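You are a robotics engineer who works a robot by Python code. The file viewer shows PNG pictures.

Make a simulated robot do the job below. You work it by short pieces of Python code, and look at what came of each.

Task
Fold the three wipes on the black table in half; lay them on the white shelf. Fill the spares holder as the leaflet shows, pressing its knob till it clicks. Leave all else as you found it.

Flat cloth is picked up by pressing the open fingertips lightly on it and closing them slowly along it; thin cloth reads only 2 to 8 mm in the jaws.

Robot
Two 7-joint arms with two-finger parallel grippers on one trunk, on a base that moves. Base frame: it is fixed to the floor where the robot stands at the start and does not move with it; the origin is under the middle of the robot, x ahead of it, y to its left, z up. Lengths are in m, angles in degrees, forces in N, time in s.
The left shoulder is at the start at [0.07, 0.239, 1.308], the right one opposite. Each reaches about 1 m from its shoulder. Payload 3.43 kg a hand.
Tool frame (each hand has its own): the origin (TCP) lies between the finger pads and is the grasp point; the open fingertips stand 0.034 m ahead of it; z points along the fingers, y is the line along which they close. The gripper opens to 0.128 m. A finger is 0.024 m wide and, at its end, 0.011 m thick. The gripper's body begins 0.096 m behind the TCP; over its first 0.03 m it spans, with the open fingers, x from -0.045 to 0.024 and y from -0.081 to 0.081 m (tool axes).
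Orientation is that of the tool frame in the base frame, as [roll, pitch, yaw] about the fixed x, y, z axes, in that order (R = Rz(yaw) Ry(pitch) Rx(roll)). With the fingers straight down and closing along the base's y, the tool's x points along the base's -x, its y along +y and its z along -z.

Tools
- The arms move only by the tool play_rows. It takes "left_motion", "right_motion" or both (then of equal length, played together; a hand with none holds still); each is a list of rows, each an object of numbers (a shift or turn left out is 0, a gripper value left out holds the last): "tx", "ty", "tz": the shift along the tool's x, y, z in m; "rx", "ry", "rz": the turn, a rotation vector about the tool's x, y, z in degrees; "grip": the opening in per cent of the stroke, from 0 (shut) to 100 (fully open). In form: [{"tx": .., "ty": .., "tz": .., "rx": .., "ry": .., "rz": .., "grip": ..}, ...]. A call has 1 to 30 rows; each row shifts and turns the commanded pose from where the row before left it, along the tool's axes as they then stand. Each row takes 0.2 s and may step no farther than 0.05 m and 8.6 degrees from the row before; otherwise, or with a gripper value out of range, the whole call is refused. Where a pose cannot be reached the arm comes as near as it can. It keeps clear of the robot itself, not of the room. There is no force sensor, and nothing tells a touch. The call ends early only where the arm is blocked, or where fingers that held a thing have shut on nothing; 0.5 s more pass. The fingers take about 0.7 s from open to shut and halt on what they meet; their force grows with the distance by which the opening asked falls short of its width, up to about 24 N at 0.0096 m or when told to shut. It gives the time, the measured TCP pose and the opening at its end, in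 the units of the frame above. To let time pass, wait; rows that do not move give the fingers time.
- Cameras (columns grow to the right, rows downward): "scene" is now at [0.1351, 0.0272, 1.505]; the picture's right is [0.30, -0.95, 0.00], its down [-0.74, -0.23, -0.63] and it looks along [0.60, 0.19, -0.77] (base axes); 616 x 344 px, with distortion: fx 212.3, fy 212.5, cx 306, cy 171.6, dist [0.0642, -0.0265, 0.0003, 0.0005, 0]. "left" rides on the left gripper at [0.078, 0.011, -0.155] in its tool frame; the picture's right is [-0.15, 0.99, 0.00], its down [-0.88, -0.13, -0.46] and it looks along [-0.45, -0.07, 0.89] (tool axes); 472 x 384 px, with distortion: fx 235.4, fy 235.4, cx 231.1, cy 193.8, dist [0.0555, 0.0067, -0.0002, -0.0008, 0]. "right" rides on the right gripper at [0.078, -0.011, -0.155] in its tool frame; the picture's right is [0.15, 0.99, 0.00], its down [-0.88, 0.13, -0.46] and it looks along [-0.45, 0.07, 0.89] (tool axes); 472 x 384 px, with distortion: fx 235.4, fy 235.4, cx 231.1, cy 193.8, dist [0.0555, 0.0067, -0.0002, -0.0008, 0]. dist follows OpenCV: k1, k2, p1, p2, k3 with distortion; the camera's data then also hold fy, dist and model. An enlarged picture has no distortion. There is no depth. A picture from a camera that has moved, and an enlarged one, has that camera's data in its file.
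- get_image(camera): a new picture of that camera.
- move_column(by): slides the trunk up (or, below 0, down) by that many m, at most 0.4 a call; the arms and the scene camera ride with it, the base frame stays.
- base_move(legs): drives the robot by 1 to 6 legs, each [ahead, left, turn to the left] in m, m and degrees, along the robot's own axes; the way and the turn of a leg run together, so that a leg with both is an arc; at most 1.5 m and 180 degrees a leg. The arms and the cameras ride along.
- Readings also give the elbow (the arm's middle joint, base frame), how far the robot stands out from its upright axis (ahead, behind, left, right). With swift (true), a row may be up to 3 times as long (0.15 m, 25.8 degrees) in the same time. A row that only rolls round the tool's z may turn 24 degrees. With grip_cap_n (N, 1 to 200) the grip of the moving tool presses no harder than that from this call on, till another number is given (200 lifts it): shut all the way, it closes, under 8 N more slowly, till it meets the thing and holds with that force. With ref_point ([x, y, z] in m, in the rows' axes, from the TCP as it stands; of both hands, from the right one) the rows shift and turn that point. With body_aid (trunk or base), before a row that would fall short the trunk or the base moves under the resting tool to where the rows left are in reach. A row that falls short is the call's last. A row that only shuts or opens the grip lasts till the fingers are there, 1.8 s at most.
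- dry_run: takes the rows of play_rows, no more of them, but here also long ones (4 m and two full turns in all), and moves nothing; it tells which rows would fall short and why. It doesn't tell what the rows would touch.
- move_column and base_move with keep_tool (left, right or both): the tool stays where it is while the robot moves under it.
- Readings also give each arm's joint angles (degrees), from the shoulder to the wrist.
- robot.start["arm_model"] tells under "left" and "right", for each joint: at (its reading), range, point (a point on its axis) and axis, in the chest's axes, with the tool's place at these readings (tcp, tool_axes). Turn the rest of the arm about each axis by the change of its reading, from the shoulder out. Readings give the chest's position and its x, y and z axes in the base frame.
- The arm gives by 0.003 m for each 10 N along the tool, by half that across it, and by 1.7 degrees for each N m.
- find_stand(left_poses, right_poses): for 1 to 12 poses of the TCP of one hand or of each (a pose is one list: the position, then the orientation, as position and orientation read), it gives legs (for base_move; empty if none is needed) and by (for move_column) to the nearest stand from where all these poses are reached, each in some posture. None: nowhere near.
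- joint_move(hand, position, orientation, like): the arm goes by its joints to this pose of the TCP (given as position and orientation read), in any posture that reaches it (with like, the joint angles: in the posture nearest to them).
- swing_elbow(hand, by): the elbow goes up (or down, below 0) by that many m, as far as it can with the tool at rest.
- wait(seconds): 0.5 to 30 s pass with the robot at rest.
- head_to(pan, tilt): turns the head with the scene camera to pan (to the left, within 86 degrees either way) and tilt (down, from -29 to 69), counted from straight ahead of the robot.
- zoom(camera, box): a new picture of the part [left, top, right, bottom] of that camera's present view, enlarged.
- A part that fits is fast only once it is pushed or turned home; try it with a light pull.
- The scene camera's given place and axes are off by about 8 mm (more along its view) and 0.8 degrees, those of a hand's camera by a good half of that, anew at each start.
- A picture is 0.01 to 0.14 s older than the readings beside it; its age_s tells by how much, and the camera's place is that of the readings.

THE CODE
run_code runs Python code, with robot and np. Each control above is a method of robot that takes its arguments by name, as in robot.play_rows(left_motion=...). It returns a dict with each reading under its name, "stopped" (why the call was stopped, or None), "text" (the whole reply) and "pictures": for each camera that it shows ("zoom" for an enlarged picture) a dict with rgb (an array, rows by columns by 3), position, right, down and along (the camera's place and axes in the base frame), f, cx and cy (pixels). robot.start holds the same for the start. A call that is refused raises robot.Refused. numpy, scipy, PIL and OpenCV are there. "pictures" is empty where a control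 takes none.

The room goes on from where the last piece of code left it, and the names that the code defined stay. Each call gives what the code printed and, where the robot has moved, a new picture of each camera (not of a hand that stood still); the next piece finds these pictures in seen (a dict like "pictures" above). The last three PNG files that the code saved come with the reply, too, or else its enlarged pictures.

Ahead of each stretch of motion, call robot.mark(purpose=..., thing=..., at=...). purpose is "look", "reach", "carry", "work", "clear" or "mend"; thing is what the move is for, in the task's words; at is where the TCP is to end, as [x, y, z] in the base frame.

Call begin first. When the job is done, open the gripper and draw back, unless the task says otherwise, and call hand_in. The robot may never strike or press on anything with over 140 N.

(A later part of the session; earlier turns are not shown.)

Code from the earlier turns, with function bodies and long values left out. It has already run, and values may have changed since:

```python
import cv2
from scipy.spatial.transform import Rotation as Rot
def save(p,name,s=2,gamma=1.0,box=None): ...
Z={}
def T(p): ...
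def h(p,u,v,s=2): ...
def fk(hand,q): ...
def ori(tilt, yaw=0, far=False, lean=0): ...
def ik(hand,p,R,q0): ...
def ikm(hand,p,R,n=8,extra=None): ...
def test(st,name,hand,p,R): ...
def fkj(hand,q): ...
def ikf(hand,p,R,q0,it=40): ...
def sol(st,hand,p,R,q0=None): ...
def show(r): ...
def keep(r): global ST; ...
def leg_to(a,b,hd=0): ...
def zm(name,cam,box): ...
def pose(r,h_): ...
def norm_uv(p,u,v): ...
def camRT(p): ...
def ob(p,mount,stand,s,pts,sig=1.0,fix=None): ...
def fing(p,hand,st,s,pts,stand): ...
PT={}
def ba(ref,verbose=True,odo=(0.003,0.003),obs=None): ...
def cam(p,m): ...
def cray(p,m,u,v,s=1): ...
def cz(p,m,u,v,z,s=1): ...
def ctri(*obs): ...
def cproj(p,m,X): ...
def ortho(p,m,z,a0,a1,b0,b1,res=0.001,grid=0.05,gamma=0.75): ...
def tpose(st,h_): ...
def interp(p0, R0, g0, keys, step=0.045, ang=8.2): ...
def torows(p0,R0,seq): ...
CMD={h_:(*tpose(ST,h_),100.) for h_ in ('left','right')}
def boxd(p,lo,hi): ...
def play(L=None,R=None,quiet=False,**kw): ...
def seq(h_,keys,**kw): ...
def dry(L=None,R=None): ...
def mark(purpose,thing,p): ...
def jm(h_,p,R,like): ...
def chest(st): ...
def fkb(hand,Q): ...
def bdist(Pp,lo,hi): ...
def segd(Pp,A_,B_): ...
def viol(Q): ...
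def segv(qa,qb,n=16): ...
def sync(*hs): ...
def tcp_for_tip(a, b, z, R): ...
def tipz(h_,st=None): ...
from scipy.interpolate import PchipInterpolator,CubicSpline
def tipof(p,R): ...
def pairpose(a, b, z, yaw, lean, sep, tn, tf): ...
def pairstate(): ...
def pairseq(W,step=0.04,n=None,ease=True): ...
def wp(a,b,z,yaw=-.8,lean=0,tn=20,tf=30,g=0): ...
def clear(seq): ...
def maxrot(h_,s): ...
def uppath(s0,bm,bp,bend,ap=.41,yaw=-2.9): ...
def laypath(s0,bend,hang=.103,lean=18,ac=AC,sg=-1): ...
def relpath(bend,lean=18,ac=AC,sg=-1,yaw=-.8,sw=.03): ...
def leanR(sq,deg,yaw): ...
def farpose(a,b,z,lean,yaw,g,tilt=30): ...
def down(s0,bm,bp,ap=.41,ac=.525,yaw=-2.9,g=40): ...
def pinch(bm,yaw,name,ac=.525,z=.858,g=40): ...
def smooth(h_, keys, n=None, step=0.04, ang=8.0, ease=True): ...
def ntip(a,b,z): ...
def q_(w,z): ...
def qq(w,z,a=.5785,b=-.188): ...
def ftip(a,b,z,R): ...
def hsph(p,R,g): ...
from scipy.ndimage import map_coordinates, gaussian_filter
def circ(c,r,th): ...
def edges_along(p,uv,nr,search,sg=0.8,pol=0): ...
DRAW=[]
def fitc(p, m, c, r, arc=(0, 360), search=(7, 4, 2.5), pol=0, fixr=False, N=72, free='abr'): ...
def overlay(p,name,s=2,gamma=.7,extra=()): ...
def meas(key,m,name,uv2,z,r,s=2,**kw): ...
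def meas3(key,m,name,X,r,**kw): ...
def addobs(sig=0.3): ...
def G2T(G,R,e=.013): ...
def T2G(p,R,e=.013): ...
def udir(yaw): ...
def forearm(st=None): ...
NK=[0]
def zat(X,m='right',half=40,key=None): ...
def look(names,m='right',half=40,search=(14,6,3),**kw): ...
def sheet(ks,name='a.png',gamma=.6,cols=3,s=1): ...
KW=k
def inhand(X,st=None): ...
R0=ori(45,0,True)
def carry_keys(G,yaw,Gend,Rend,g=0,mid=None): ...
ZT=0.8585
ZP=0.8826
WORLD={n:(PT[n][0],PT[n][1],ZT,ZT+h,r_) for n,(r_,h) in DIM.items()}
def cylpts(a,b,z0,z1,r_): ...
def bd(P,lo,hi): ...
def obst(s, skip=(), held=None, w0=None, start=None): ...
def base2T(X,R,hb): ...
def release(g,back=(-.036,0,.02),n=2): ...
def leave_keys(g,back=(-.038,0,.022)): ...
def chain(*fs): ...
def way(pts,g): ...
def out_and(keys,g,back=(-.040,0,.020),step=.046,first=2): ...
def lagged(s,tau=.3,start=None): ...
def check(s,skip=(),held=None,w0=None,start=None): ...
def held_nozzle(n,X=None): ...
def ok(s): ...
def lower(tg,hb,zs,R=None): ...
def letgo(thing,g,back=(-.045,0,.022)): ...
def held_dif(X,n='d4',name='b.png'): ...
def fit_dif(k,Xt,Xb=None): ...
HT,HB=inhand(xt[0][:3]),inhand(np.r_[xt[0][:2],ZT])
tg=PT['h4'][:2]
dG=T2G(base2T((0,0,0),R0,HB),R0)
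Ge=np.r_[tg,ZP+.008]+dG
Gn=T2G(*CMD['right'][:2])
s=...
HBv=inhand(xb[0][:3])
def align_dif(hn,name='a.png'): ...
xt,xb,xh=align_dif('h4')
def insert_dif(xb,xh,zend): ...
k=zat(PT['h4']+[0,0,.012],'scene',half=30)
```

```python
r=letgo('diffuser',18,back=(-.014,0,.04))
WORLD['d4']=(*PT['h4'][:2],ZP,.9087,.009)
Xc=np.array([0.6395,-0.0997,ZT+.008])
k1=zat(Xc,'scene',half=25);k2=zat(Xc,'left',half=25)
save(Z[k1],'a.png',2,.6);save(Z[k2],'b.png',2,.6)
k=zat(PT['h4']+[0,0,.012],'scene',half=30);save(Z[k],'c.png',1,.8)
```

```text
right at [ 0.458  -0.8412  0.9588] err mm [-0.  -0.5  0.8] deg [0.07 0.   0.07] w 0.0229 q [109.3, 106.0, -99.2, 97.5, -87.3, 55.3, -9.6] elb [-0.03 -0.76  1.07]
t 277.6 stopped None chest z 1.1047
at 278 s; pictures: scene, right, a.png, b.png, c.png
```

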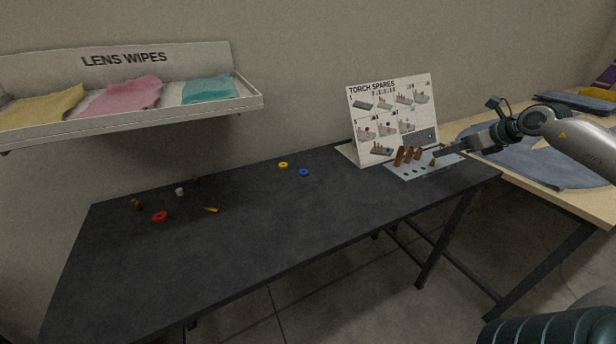

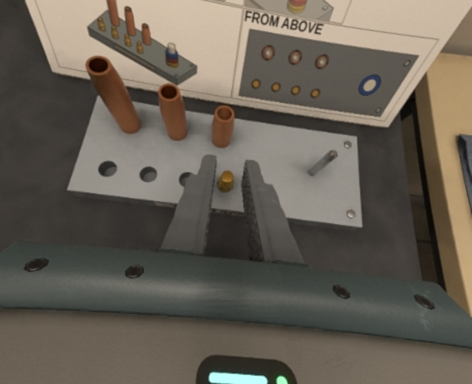

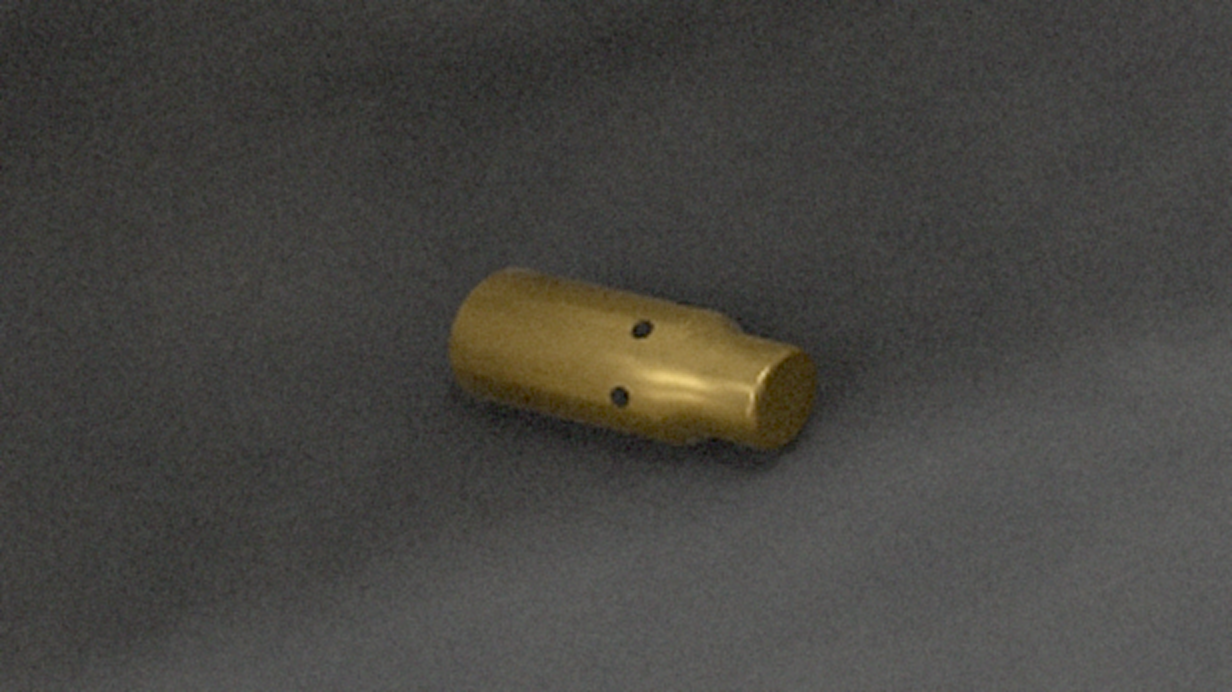

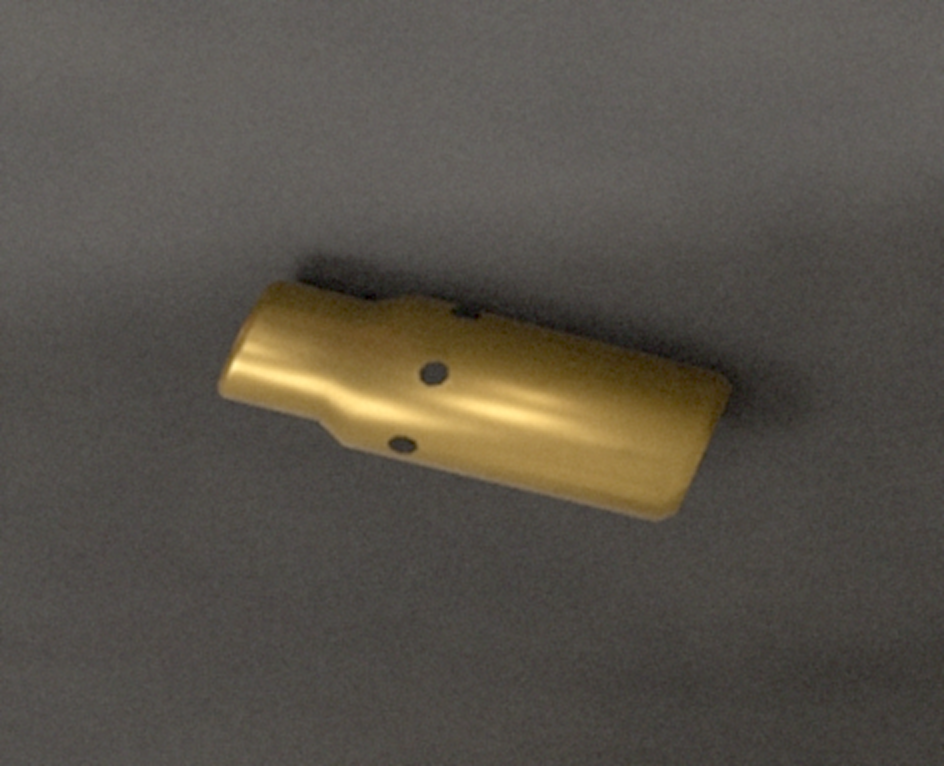

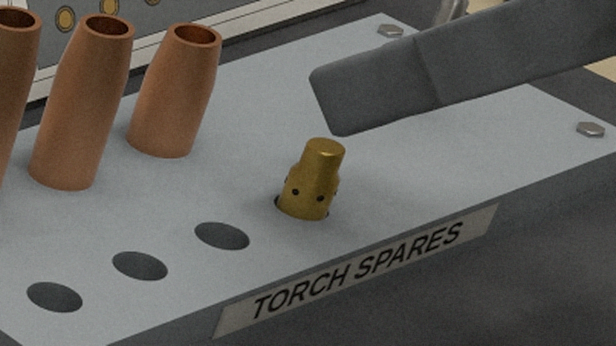

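```python
N3,e1=ctri((Z[k1],'scene',786,397,2),(Z[k2],'left',249,337,2));B3,e2=ctri((Z[k1],'scene',492,332,2),(Z[k2],'left',703,451,2))
print(N3,e1,B3,e2,np.linalg.norm(N3-B3),np.degrees(np.arctan2(*(B3-N3)[1::-1])))
for kk,m,a,b in ((k1,'scene',(786,397),(492,332)),(k2,'left',(249,337),(703,451))):
    n_,b_=cz(Z[kk],m,*a,.8667,2),cz(Z[kk],m,*b,.8667,2);print(m,n_,b_,np.linalg.norm(n_-b_),np.degrees(np.arctan2(*(b_-n_)[1::-1])))
print('shoulder from base',(703-375)/(703-249)*41.5)
st=[*T(ST['chest position']),0.4]
for R_,G_,q0 in ((ori(45,47,False),(0.637,-0.103,0.879),[95,20,-100,120,-130,70,-80]),(ori(45,47,False),(0.60,-0.145,0.915),[95,20,-100,120,-130,70,-80]),(ori(45,47,False),(0.637,-0.103,0.879),[95,20,-100,120,-130,70,170])):
    print(sol(st,'right',G2T(G_,R_),R_,q0))
```

```text
[ 0.6263 -0.1149  0.8657] [0. 0.] [ 0.6545 -0.0846  0.8657] [0.0002 0.0002] 0.04140014833226568 47.07954358414171
scene [ 0.6251 -0.115   0.8667] [ 0.6529 -0.0848  0.8667] 0.04103710574827474 47.402949586984846
left [ 0.625  -0.1135  0.8667] [ 0.6535 -0.0835  0.8667] 0.04135376165653148 46.43931335434698
shoulder from base 29.982378854625548
(array([  93.1001,   34.2065, -101.6179,  112.3726, -123.0803,   44.2079,
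       -132.612 ]), np.float64(3.925231146709438e-14), np.float64(31.627370892455474), array([ 0.4144, -0.554 ,  1.1196]))
(array([  95.509 ,   41.7208,  -98.83  ,  121.163 , -119.7543,   47.7985,
       -133.9446]), np.float64(1.249000902703301e-13), np.float64(22.836997392726445), array([ 0.3827, -0.6009,  1.1336]))
(array([  38.6705,    0.5654,  -17.342 ,  112.3987, -147.8251,  103.8408,
        171.975 ]), np.float64(2.9634845277824205e-13), np.float64(0.02498237087630173), array([ 0.3342, -0.3341,  0.791 ]))
at 278 s; pictures: none, as the robot has not moved
```

```python
d3u=udir(47);Rp=ori(45,47,False)
corner=np.r_[(B3-.027*d3u)[:2],0.8605];Tp=corner-Rp@[.012,0,.034];Gp=T2G(Tp,Rp);print(Gp)
def Rroll(yaw,phi): return ori(45,yaw,True)@Rot.from_euler('z',-phi,degrees=True).as_matrix()
def rollpath(pts,n,g0,g1):
    # pts: (t,a,b,z,yaw,phi)
    W=np.array(pts,float);f=PchipInterpolator(W[:,0],W[:,1:]);out=[]
    for t in np.arange(1,n+1)/n:
        v=f(t);R=Rroll(v[3],v[4]);out.append((G2T(v[:3],R),R,g0+(g1-g0)*t))
    return out
def steps(s):
    K=[CMD['right']]+s;return [(round(float(np.linalg.norm(b[0]-a[0])),3),round(float(np.degrees(Rot.from_matrix(b[1]@a[1].T).magnitude())),1)) for a,b in zip(K,K[1:])]
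Gn=T2G(*CMD['right'][:2]);Gq=Gp-d3u*.012+[0,0,.022]
s=rollpath([(0,*Gn,0,0),(.22,0.478,-0.68,0.952,6,42),(.5,0.555,-0.42,0.945,20,92),(.78,0.605,-0.19,0.928,38,141),(1,*Gq,47,180)],27,18,30)
print(steps(s));check(s);ok(s)
print('lowest',min(min((p+R@np.array(c))[2]-r_ for c,r_ in (([.085,0,-.168],.033),([.024,.081,-.096],0),([.024,-.081,-.096],0),([-.045,.081,-.096],0),([-.045,-.081,-.096],0))) for p,R,g in s))
```

```text
[ 0.6356 -0.1049  0.8782]
[(0.024, 7.7), (0.025, 7.8), (0.026, 7.8), (0.027, 7.8), (0.028, 7.8), (0.029, 7.8), (0.032, 7.9), (0.034, 7.9), (0.036, 8.0), (0.038, 8.0), (0.038, 8.1), (0.037, 8.1), (0.035, 8.1), (0.033, 8.2), (0.034, 8.3), (0.035, 8.4), (0.034, 8.5), (0.033, 8.5), (0.03, 8.4), (0.026, 8.3), (0.022, 8.1), (0.018, 7.9), (0.017, 7.8), (0.016, 7.8), (0.014, 7.7), (0.012, 7.6), (0.009, 7.5)]
27 rows; shelf (0.038, 'wrist', 24) (0.003, 'wrist', 24)
  gaps {'d4': (19.0, 18.4, 0), 'd3_2': (11.3, 10.9, 29), 'd3_1': (16.6, 17.6, 29)}
dry: every row is in reach
lowest 0.9407167747730647
at 278 s; pictures: scene
```

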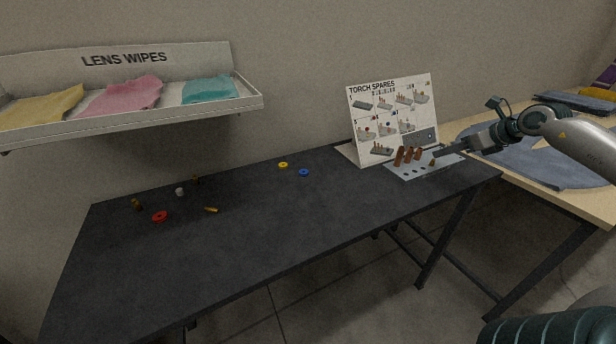

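```python
def lagged(s,tau=.3,start=None):
    K=[start or CMD['right']]+list(s)+[s[-1]]*3;p=K[0][0].copy();Rc=Rot.from_matrix(K[0][1]);out=[]
    for i in range(len(K)-1):
        Ra=Rot.from_matrix(K[i][1]);dv=(Rot.from_matrix(K[i+1][1])*Ra.inv()).as_rotvec()
        for t in np.linspace(.1,1,10):
            p+=(K[i][0]*(1-t)+K[i+1][0]*t-p)*(.02/tau);Rc=Rot.from_rotvec((Rot.from_rotvec(dv*t)*Ra*Rc.inv()).as_rotvec()*.02/tau)*Rc
        out.append((p.copy(),Rc.as_matrix(),K[i+1][2]))
    return out
check(s)
mark('mend','fallen diffuser',Tp)
r=play(None,s);print(tipz('right'),forearm())
k=zat((N3+B3)/2,half=50);overlay(Z[k],'a.png',2,.6,extra=[cproj(Z[k],'right',np.array([N3,B3]))])
k1=zat((N3+B3)/2,'left',half=50);overlay(Z[k1],'b.png',2,.6,extra=[cproj(Z[k1],'left',np.array([N3,B3]))])
```

```text
27 rows; shelf (0.038, 'wrist', 24) (0.039, 'wrist', 26)
  gaps {'d4': (19.0, 18.4, 0), 'd3_2': (11.3, 11.7, 29), 'd3_1': (16.6, 17.7, 29)}
right at [ 0.6151 -0.1246  0.9186] err mm [-2.2 -0.1  3.6] deg [ 0.17 -0.26  0.13] w 0.0377 q [109.2, 33.2, -118.4, 116.8, -124.9, 33.9, -120.2] elb [ 0.4  -0.55  1.21]
t 284.2 stopped None chest z 1.1036
[np.float64(0.8862), np.float64(0.8861)] 0.035
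at 284 s; pictures: scene, right, a.png, b.png
```

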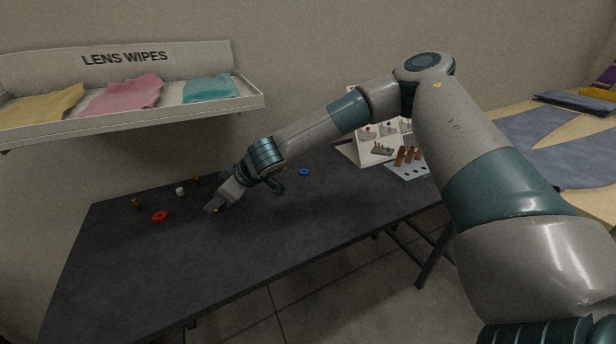

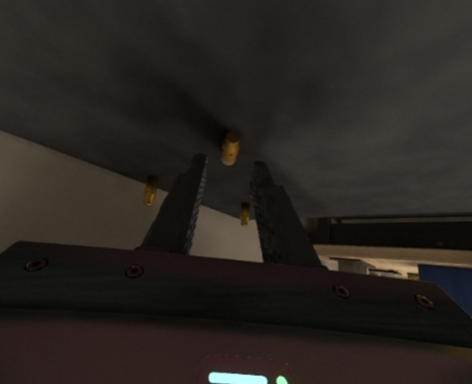

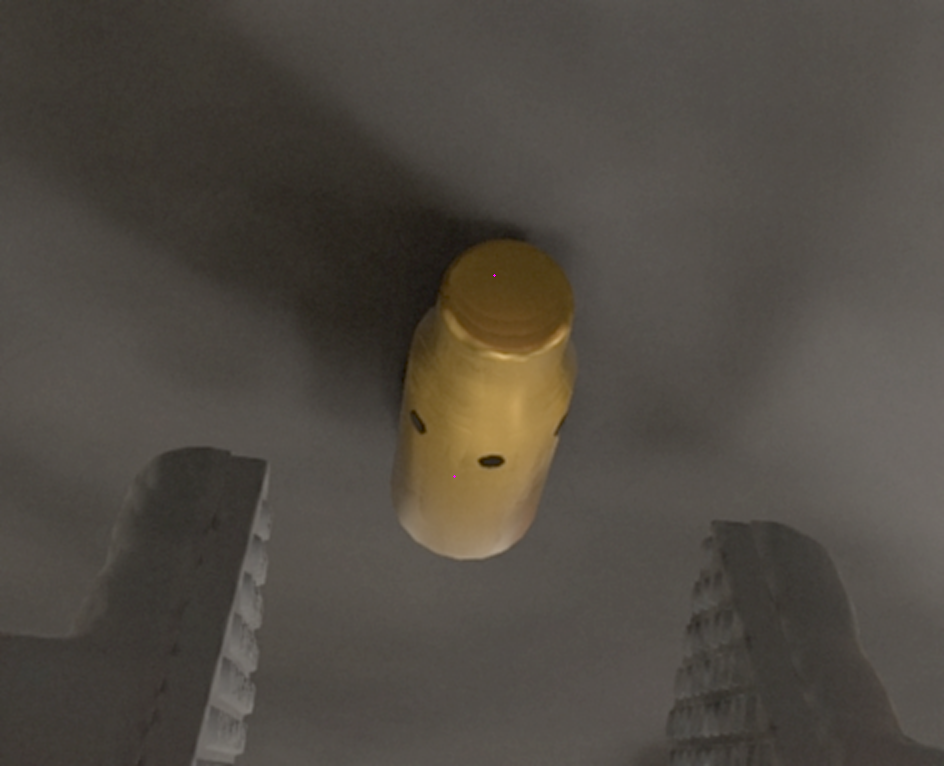

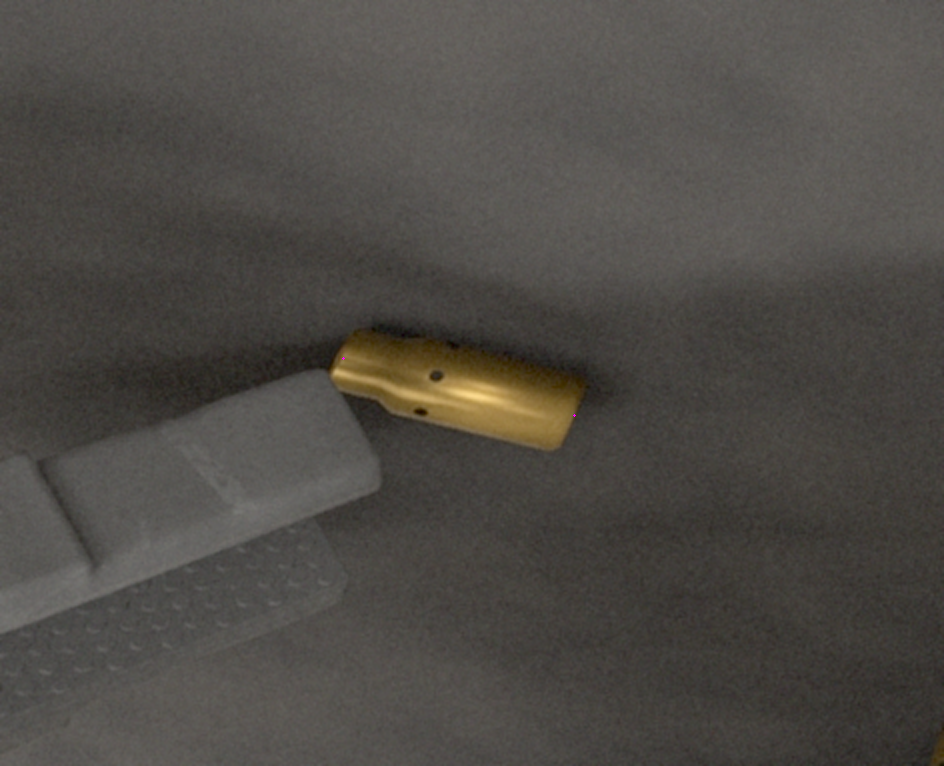

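```python
N3b,e=ctri((Z[k],'right',508,296,2),(Z[k1],'left',343,360,2));print(N3b,e,N3)
v=udir(137);lat=(N3b-N3)@v;print(lat)
corner=np.r_[(B3-.027*d3u+lat*v)[:2],0.8612];Tp=corner-Rp@[.012,0,.034];sync('right')
s=seq('right',[(Tp+[0,0,.008],Rp,26,2),(Tp,Rp,24,2)])+[(Tp,Rp,0)]
r=play(None,s);print(tipz('right'))
k=zat((N3+B3)/2,half=40);overlay(Z[k],'a.png',2,.6)
k1=zat((N3+B3)/2,'left',half=40);overlay(Z[k1],'b.png',2,.6)
k2=zat((N3+B3)/2,'scene',half=30);overlay(Z[k2],'c.png',2,.6)
```

```text
[ 0.6254 -0.1136  0.8672] [0.0002 0.0002] [ 0.6263 -0.1149  0.8657]
0.0015317740668442201
right at [ 0.624  -0.1148  0.8937] err mm [-0.4 -0.1 -0. ] deg [-0.05 -0.05  0.23] w 0.0146 q [105.7, 31.5, -118.0, 114.3, -127.5, 33.8, -119.6] elb [ 0.41 -0.54  1.19]
t 285.9 stopped None chest z 1.1037
[np.float64(0.8612), np.float64(0.8612)]
at 286 s; pictures: scene, right, a.png, b.png, c.png
```

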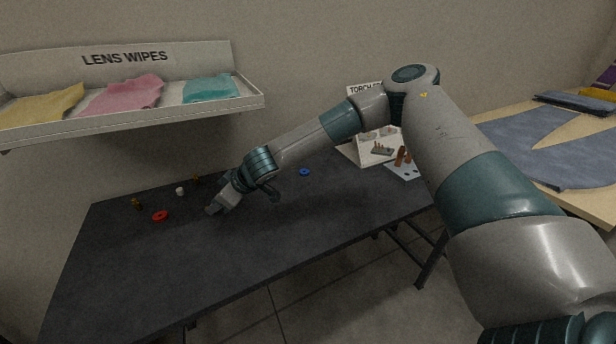

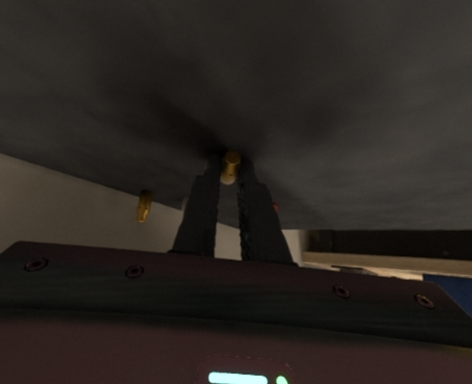

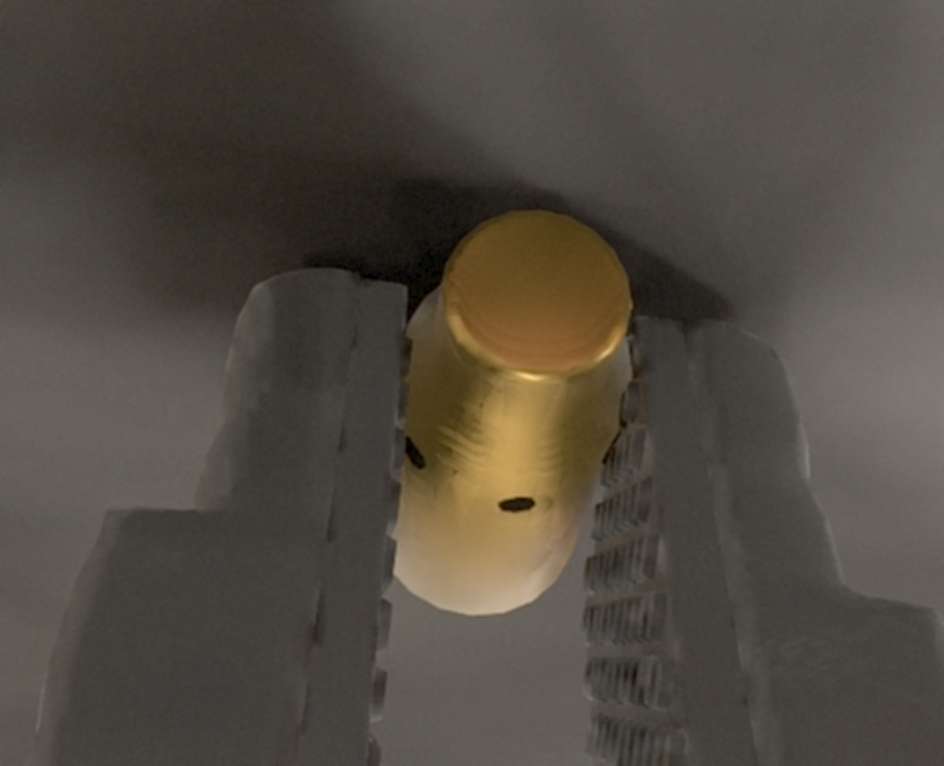

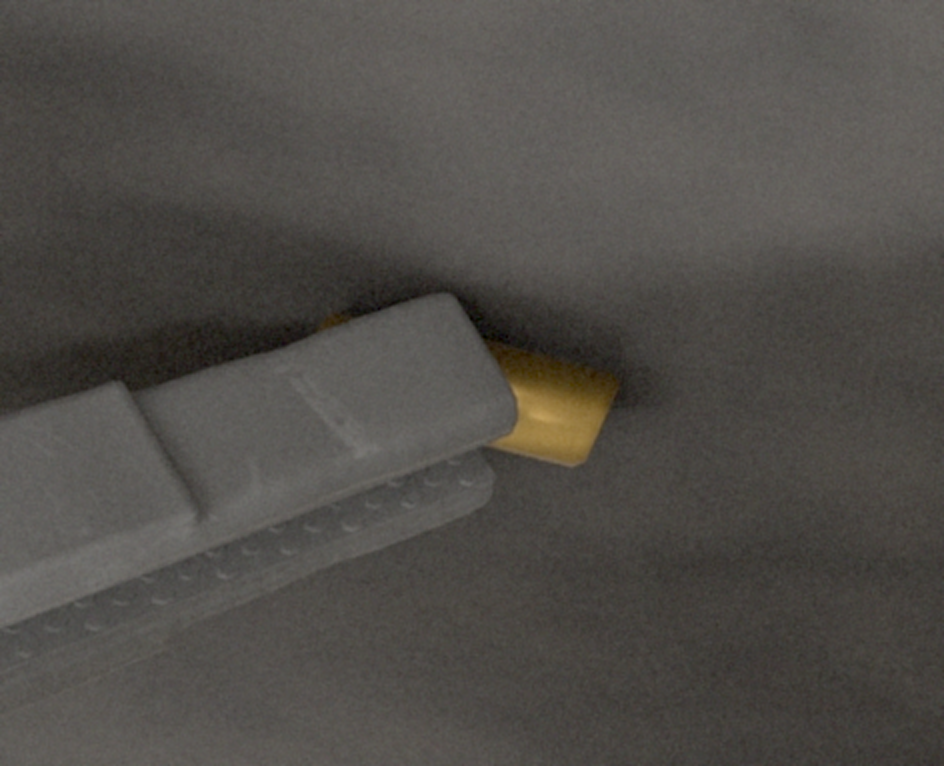

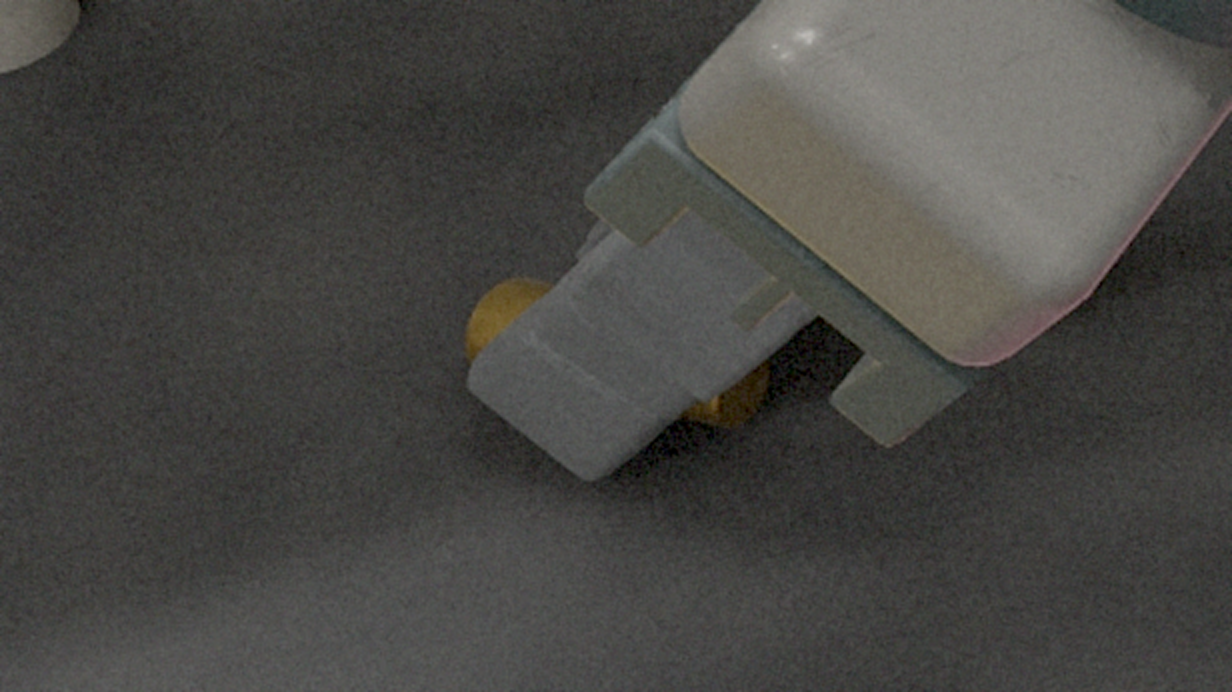

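```python
for i in range(3): del WORLD['d3_%d'%i]
Nn=cz(Z[k],'right',537,293,.8672,2);Bn=cz(Z[k1],'left',603,422,.8672,2);print(Nn,Bn,np.linalg.norm(Nn-Bn))
Nn=Nn+d3u*((Bn-Nn)@d3u-.0414)*.7
HT=inhand(Nn);HB=inhand(Nn+.0414*d3u);HBv=inhand(Nn+.0404*d3u);print(HT,HB,R0@(HT-HB))
tg=PT['h3'][:2];dG=T2G(base2T((0,0,0),R0,HB),R0);Ge=np.r_[tg,ZP+.009]+dG;Gn=T2G(*CMD['right'][:2]);print(dG,Ge)
W=[(0,*Gn,47,180),(.08,Gn[0]-.008,Gn[1]-.012,0.905,44,165),(.26,0.60,-0.20,0.93,36,133),(.52,0.555,-0.42,0.945,21,87),(.80,0.478,-0.68,0.95,6,37),(1,Ge[0]-.002,Ge[1]+.018,Ge[2]+.014,0,0)]
s=chain(lambda:rollpath(W,27,0,0),lambda:smooth('right',[(G2T(Ge,R0),R0,0)],n=3))
print(steps(s));check(s,held=(.008,HB),w0=.015);print('base z',[round(float((p+R@HB)[2]),3) for p,R,g in lagged(s)]);ok(s)
```

```text
[ 0.6251 -0.1128  0.8672] [ 0.652  -0.0823  0.8672] 0.040634528583912775
[0.0175 0.0006 0.0199] [-0.0117  0.0004  0.0492] [-0.     -0.0002  0.0414]
[-0.0117  0.0004  0.0282] [ 0.4758 -0.8012  0.9198]
[(0.015, 8.0), (0.013, 8.0), (0.013, 7.9), (0.016, 7.8), (0.02, 7.8), (0.022, 7.8), (0.023, 7.9), (0.025, 8.0), (0.029, 8.1), (0.031, 8.2), (0.033, 8.3), (0.035, 8.3), (0.035, 8.3), (0.034, 8.2), (0.035, 8.2), (0.038, 8.2), (0.039, 8.3), (0.039, 8.2), (0.038, 8.2), (0.035, 8.1), (0.03, 8.0), (0.025, 7.8), (0.023, 7.8), (0.021, 7.7), (0.019, 7.7), (0.017, 7.6), (0.015, 7.5), (0.006, 0.0), (0.011, 0.0), (0.006, 0.0)]
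30 rows; shelf (0.04, 'wrist', 2) (0.042, 'wrist', 3)
  gaps {'d4': (13.2, 14.6, 32)}
base z [0.871, 0.88, 0.888, 0.895, 0.901, 0.907, 0.911, 0.914, 0.917, 0.919, 0.921, 0.922, 0.923, 0.924, 0.925, 0.925, 0.925, 0.925, 0.925, 0.925, 0.924, 0.924, 0.923, 0.921, 0.919, 0.915, 0.911, 0.907, 0.903, 0.898, 0.895, 0.893, 0.892]
dry: every row is in reach
at 286 s; pictures: scene
```

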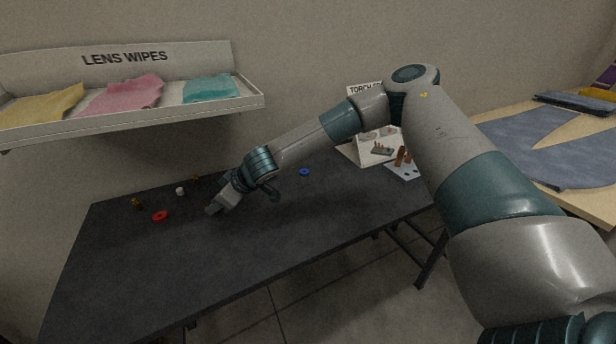

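```python
mark('carry','diffuser',base2T(np.r_[tg,0.875],R0,HB))
r=play(None,s);print(tipz('right'))
p,R=tpose(ST,'right')
xt,xb,xh=align_dif('h3')
k=zat(PT['h3']+[0,0,.02],'scene',half=30);KS3=k
xs=fitc(Z[k],'scene',p+R@HT,.006,search=(6,3,2));xsb=fitc(Z[k],'scene',p+R@HBv,.0079,arc=(50,190),search=(4,3,2),fixr=True);xsh=fitc(Z[k],'scene',PT['h3'],.0088,arc=(30,210),search=(5,3,2),pol=1,fixr=True)
print(xs,xsb,xsh);overlay(Z[k],'b.png',2,.7)
```

```text
right at [ 0.4613 -0.8011  0.934 ] err mm [ 0.3  0.1 -0.7] deg [ 0.07 -0.1  -0.13] w 0.0146 q [104.8, 106.7, -100.2, 104.8, -91.8, 49.7, -1.7] elb [-0.04 -0.76  1.08]
t 293.2 stopped None chest z 1.1039
[np.float64(0.9015), np.float64(0.9015)]
in hand top [0.0168 0.0004 0.0192] [0.0175 0.0006 0.0199] base [-0.0117  0.0004  0.0478] [-0.011   0.0004  0.0485]
top [ 0.4867 -0.8015  0.9323] base [ 0.4869 -0.8015  0.8919] 0.11 hole [ 0.4875 -0.8017  0.8828] 0.08 [ 0.4875 -0.8017  0.8828]
(array([ 0.4859, -0.8004,  0.9323,  0.0061]), 0.2, array([346.4411, 106.2753])) (array([ 0.4859, -0.8001,  0.8919,  0.0079]), 0.29, array([308.937 , 205.7183])) (array([ 0.4874, -0.8019,  0.8828,  0.0088]), 0.07, array([300.8811, 223.7861]))
at 293 s; pictures: scene, right, a.png, b.png
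```

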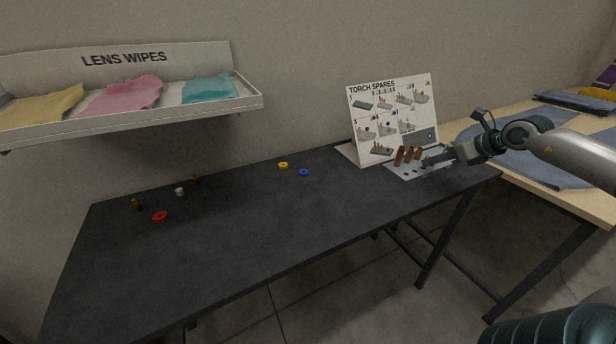

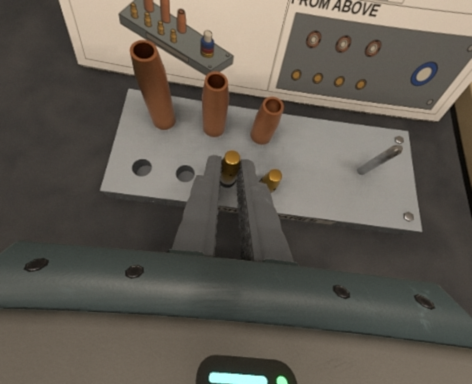

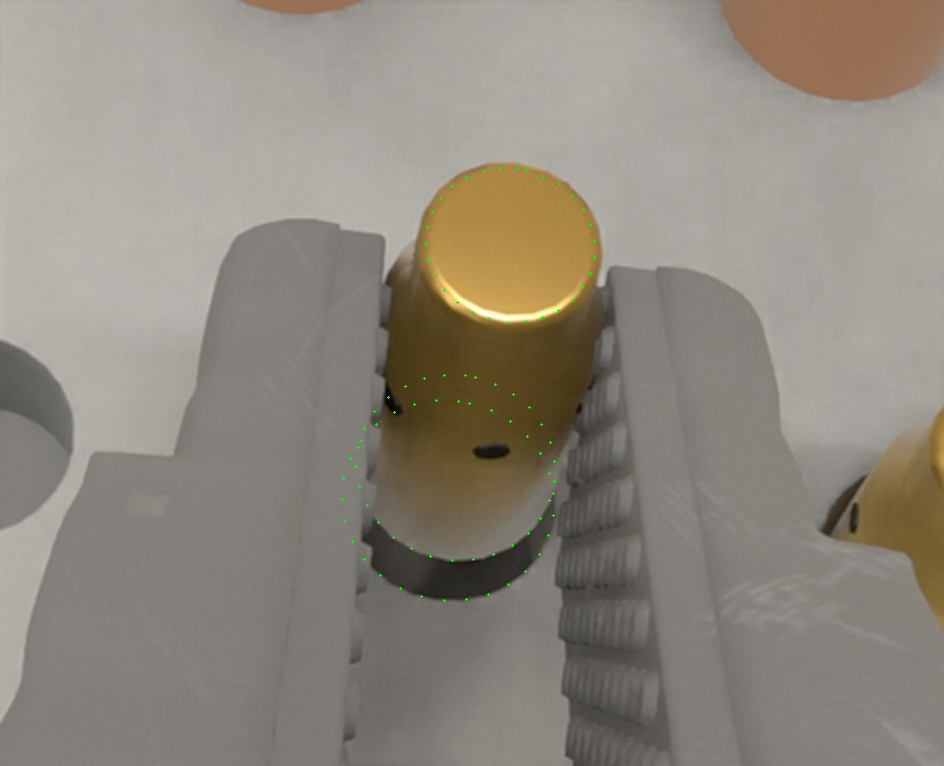

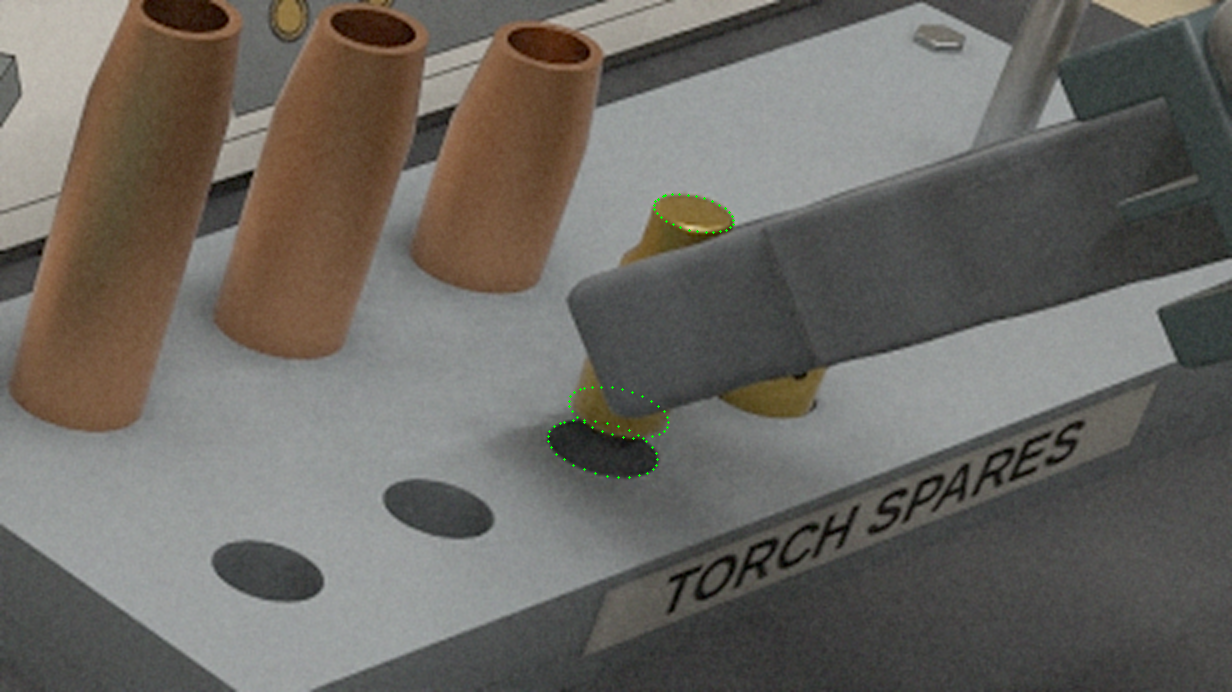

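```python
Xt,e=ctri((Z['z%d'%(NK[0]-1)],'right',*xt[2],1),(Z[KS3],'scene',*xs[2],1));print(Xt,e)
HT=inhand(xt[0][:3]);HB=inhand(np.r_[xb[0][:2],xb[0][2]-.001])
xb[0][0]+=.0002
good=insert_dif(xb,xh,0.8742)
if good:
    r=letgo('diffuser',17,back=(-.012,0,.04))
    WORLD['d3']=(*PT['h3'][:2],ZP,.9087,.009)
k=zat(PT['h3']+[0,0,.012],'scene',half=30);save(Z[k],'b.png',2,.8)
```

```text
[ 0.4868 -0.8016  0.9317] [0.0002 0.0002]
right at [ 0.4617 -0.8015  0.923 ] err mm [-0.  -0.3  0.3] deg [0. 0. 0.] w 0.0146 q [104.1, 106.7, -101.5, 104.6, -92.0, 47.8, -1.9] elb [-0.04 -0.76  1.08]
t 294.1 stopped None chest z 1.1039
base [ 0.4873 -0.8019  0.8799] slip [-0.0001 -0.0001 -0.0001]
right at [ 0.4619 -0.8018  0.9178] err mm [ 0.1 -0.6  0.5] deg [0. 0. 0.] w 0.0146 q [103.8, 106.7, -102.1, 104.5, -92.0, 46.8, -2.0] elb [-0.04 -0.76  1.08]
t 294.8 stopped None chest z 1.1039
base [ 0.4875 -0.8022  0.8747] [np.float64(0.8853), np.float64(0.8853)]
right at [ 0.45   -0.8013  0.9574] err mm [ 0.2 -0.1  0.1] deg [ 0.07 -0.    0.07] w 0.0216 q [105.5, 107.9, -96.5, 105.7, -90.8, 54.1, -2.1] elb [-0.05 -0.76  1.07]
t 296.2 stopped None chest z 1.1031
at 296 s; pictures: scene, right, a.png, b.png
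```

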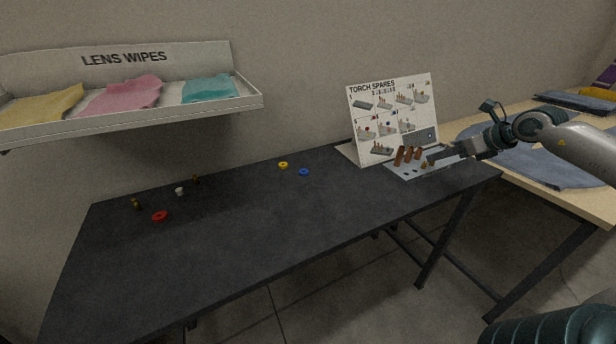

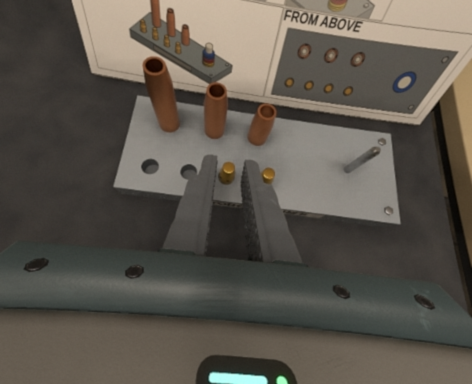

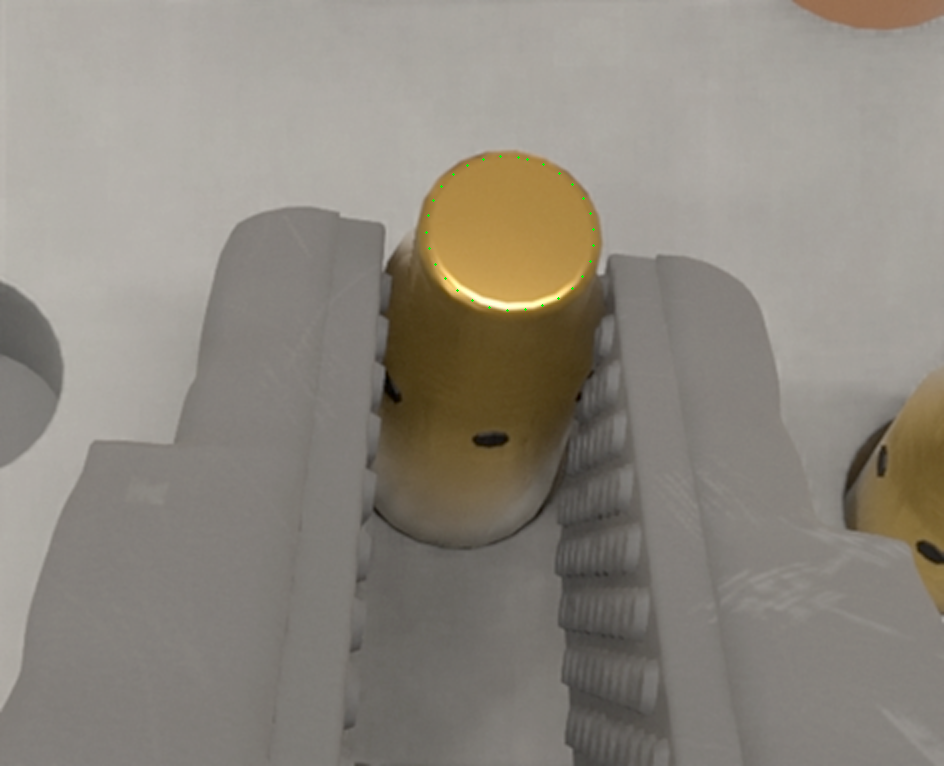

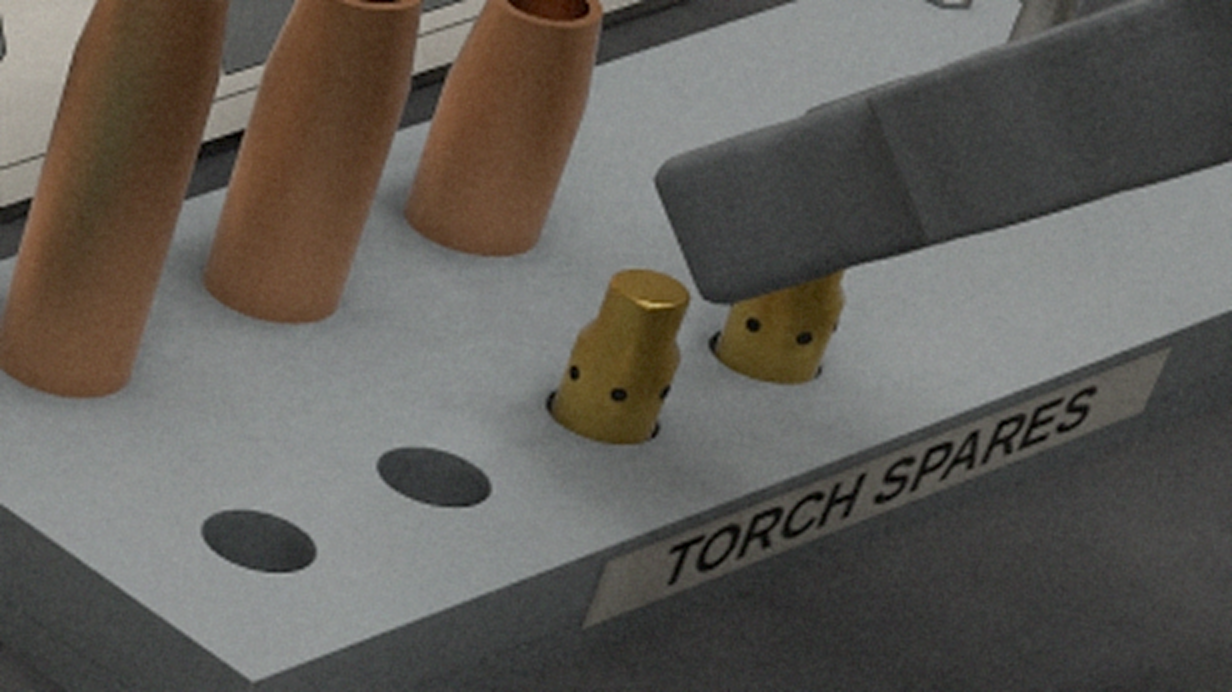

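```python
G=np.r_[PT['d2'][:2],0.8895];Rg=ori(45,10,True);u=udir(10)
s=chain(lambda:smooth('right',way([((0.485,-0.68,0.942),0),((0.565,-0.43,0.928),3),((0.625,-0.17,0.914),8),(G-u*.11+[0,-.004,.013],10),(G-u*.06+[0,0,.006],10)],34),step=.046),lambda:smooth('right',[(G2T(G,Rg),Rg,28)],n=4))
check(s)
if ok(s):
    mark('reach','diffuser',G2T(G,Rg))
    r=play(None,s+[(G2T(G,Rg),Rg,0)]);print(tipz('right'),forearm())
    k=zat(PT['d2']-[0,0,.015],half=40);xt,xb=fit_dif(k,PT['d2']);overlay(Z[k],'b.png',2,.6)
    HT,HB,HBv=inhand(xt[0][:3]),inhand(np.r_[xb[0][:2],ZT]),inhand(xb[0][:3]);print(HT,HB)
    KW3=zat(PT['wh']-[0,0,.008]);save(Z[KW3],'a.png',2,.6)
```

```text
23 rows; shelf (0.025, 'cam', 14) (0.025, 'cam', 15)
  gaps {'d3': (19.0, 18.3, 2), 'd2': (10.0, 9.4, 23), 'wh': (15.7, 17.9, 23)}
dry: every row is in reach
right at [ 0.7844 -0.0726  0.9036] err mm [-2.2  1.  -0.7] deg [0.05 0.11 0.07] w 0.0146 q [92.2, 13.3, -98.3, 82.7, -129.9, 63.2, 72.7] elb [ 0.47 -0.4   1.12]
t 302.5 stopped None chest z 1.1038
[np.float64(0.8711), np.float64(0.871)] 0.014
top [ 0.8008 -0.0701  0.9002  0.0059] 0.36 base [ 0.8006 -0.0702  0.8597  0.0079] 0.16
[0.0094 0.0003 0.0142] [-0.0203  0.0005  0.0435]
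at 303 s; pictures: scene, right, b.png, a.png
```

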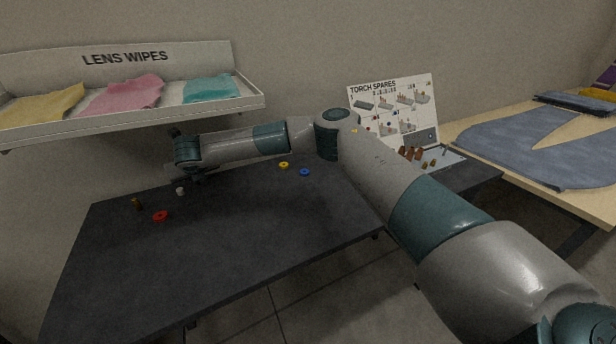

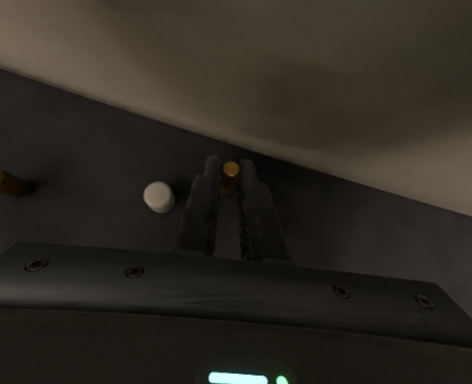

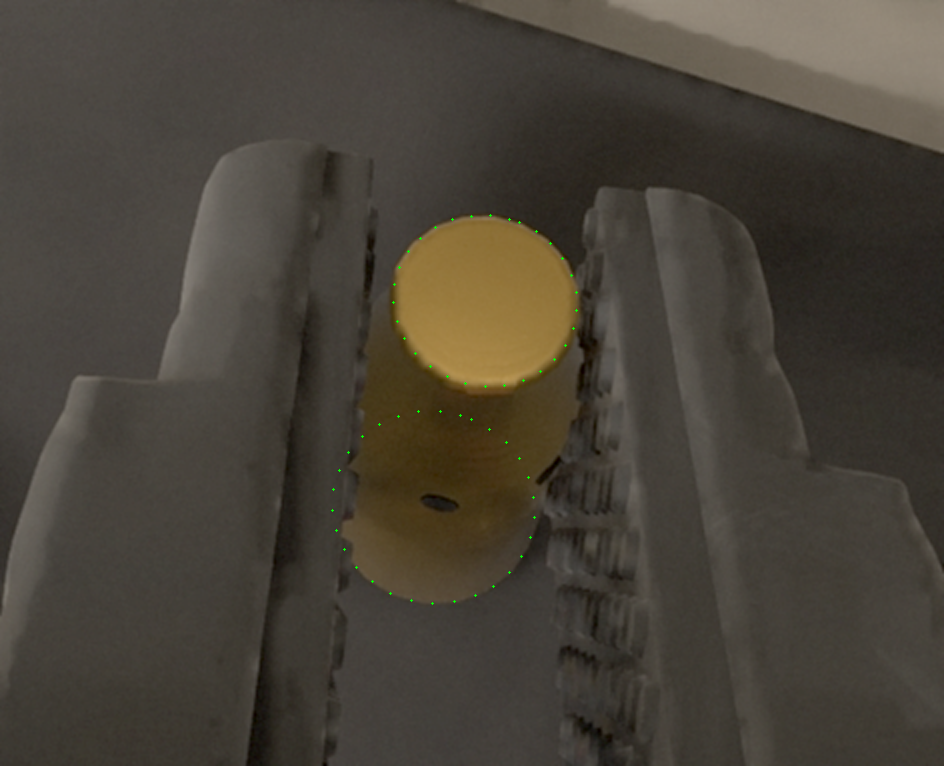

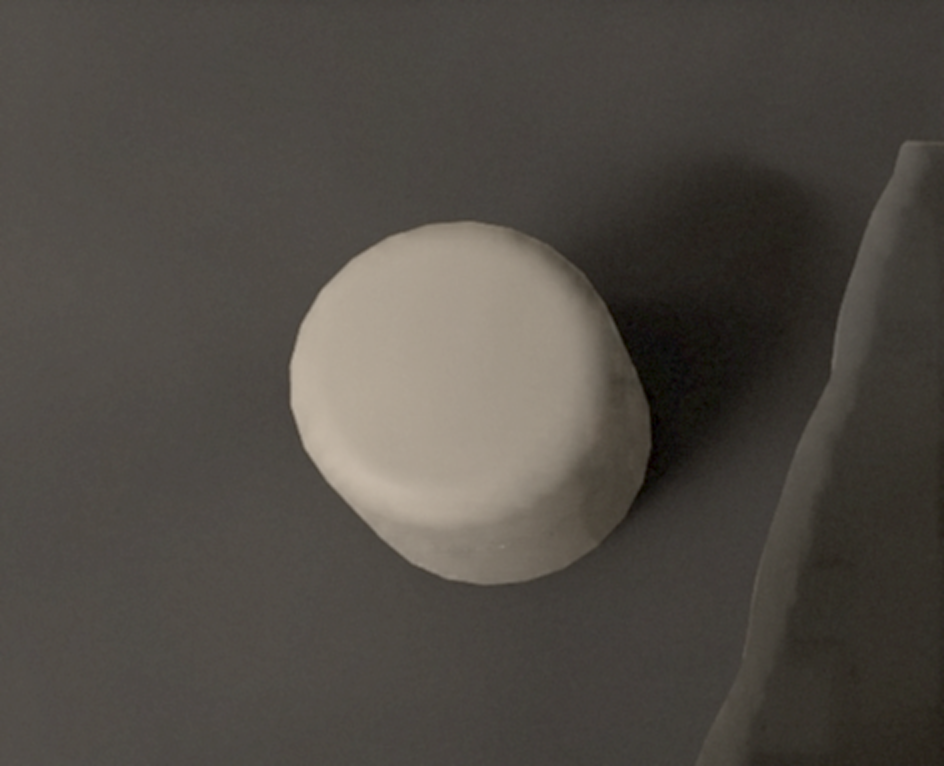

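```python
xw=fitc(Z[KW3],'right',np.r_[PT['wh'][:2],ZT],.0115,arc=(160,295),search=(14,6,3),pol=-1);print('knob base',xw)
xw2=fitc(Z[KW3],'right',np.r_[xw[0][:2],.875],xw[0][3],arc=(-25,115),search=(14,6,3),pol=-1,free='z');print('knob shoulder',xw2)
xw3=fitc(Z[KW],'right',np.r_[xw[0][:2],ZT],xw[0][3],arc=(140,285),search=(10,6,3),pol=-1);print('knob base2',xw3)
overlay(Z[KW3],'c.png',1,.6)
del WORLD['d2']
def carry_dif(hn,mid):
    global tg
    tg=PT[hn][:2];dG=T2G(base2T((0,0,0),R0,HB),R0);Ge=np.r_[tg,ZP+.008]+dG
    s=smooth('right',way(mid+[((0.56,-0.44,0.94),2),((0.482,-0.66,0.945),0),((0.480,Ge[1]+.025,Ge[2]+.012),0),(Ge,0)],0),step=.046)
    check(s,held=(.008,HB),w0=.015);return s
Gn=T2G(*CMD['right'][:2])
s=carry_dif('h2',[(Gn+[-.012,-.002,.008],10),((0.72,-0.10,0.908),9),((0.63,-0.19,0.922),6)])
if ok(s):
    mark('carry','diffuser',base2T(np.r_[tg,0.872],R0,HB))
    r=play(None,s);xt,xb,xh=align_dif('h2','b.png')
```

```text
knob base (array([ 0.7711, -0.0192,  0.8585,  0.011 ]), 0.16, array([249.702 , 219.2664]))
knob shoulder (array([ 0.7711, -0.0192,  0.876 ,  0.011 ]), 0.18, array([227.3806, 186.1157]))
knob base2 (array([ 0.771 , -0.0192,  0.8585,  0.011 ]), 0.13, array([252.113 , 239.2285]))
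19 rows; shelf (0.016, 'cam', 5) (0.015, 'cam', 7)
  gaps {'d3': (12.9, 18.6, 21)}
dry: every row is in reach
right at [ 0.4714 -0.7622  0.9356] err mm [-0.3 -1.  -0.1] deg [-0.28  0.1  -0.08] w 0.0146 q [103.9, 105.5, -100.2, 110.7, -97.9, 49.6, 7.5] elb [-0.03 -0.76  1.08]
t 307.5 stopped None chest z 1.1056
in hand top [0.0093 0.0005 0.0142] [0.0094 0.0003 0.0142] base [-0.0194  0.0006  0.0427] [-0.0194  0.0005  0.0427]
top [ 0.488  -0.7628  0.9322] base [ 0.4878 -0.763   0.8917] 0.14 hole [ 0.4881 -0.7616  0.8827] 0.08 [ 0.4881 -0.7618  0.8827]
at 307 s; pictures: scene, right, c.png, b.png
```

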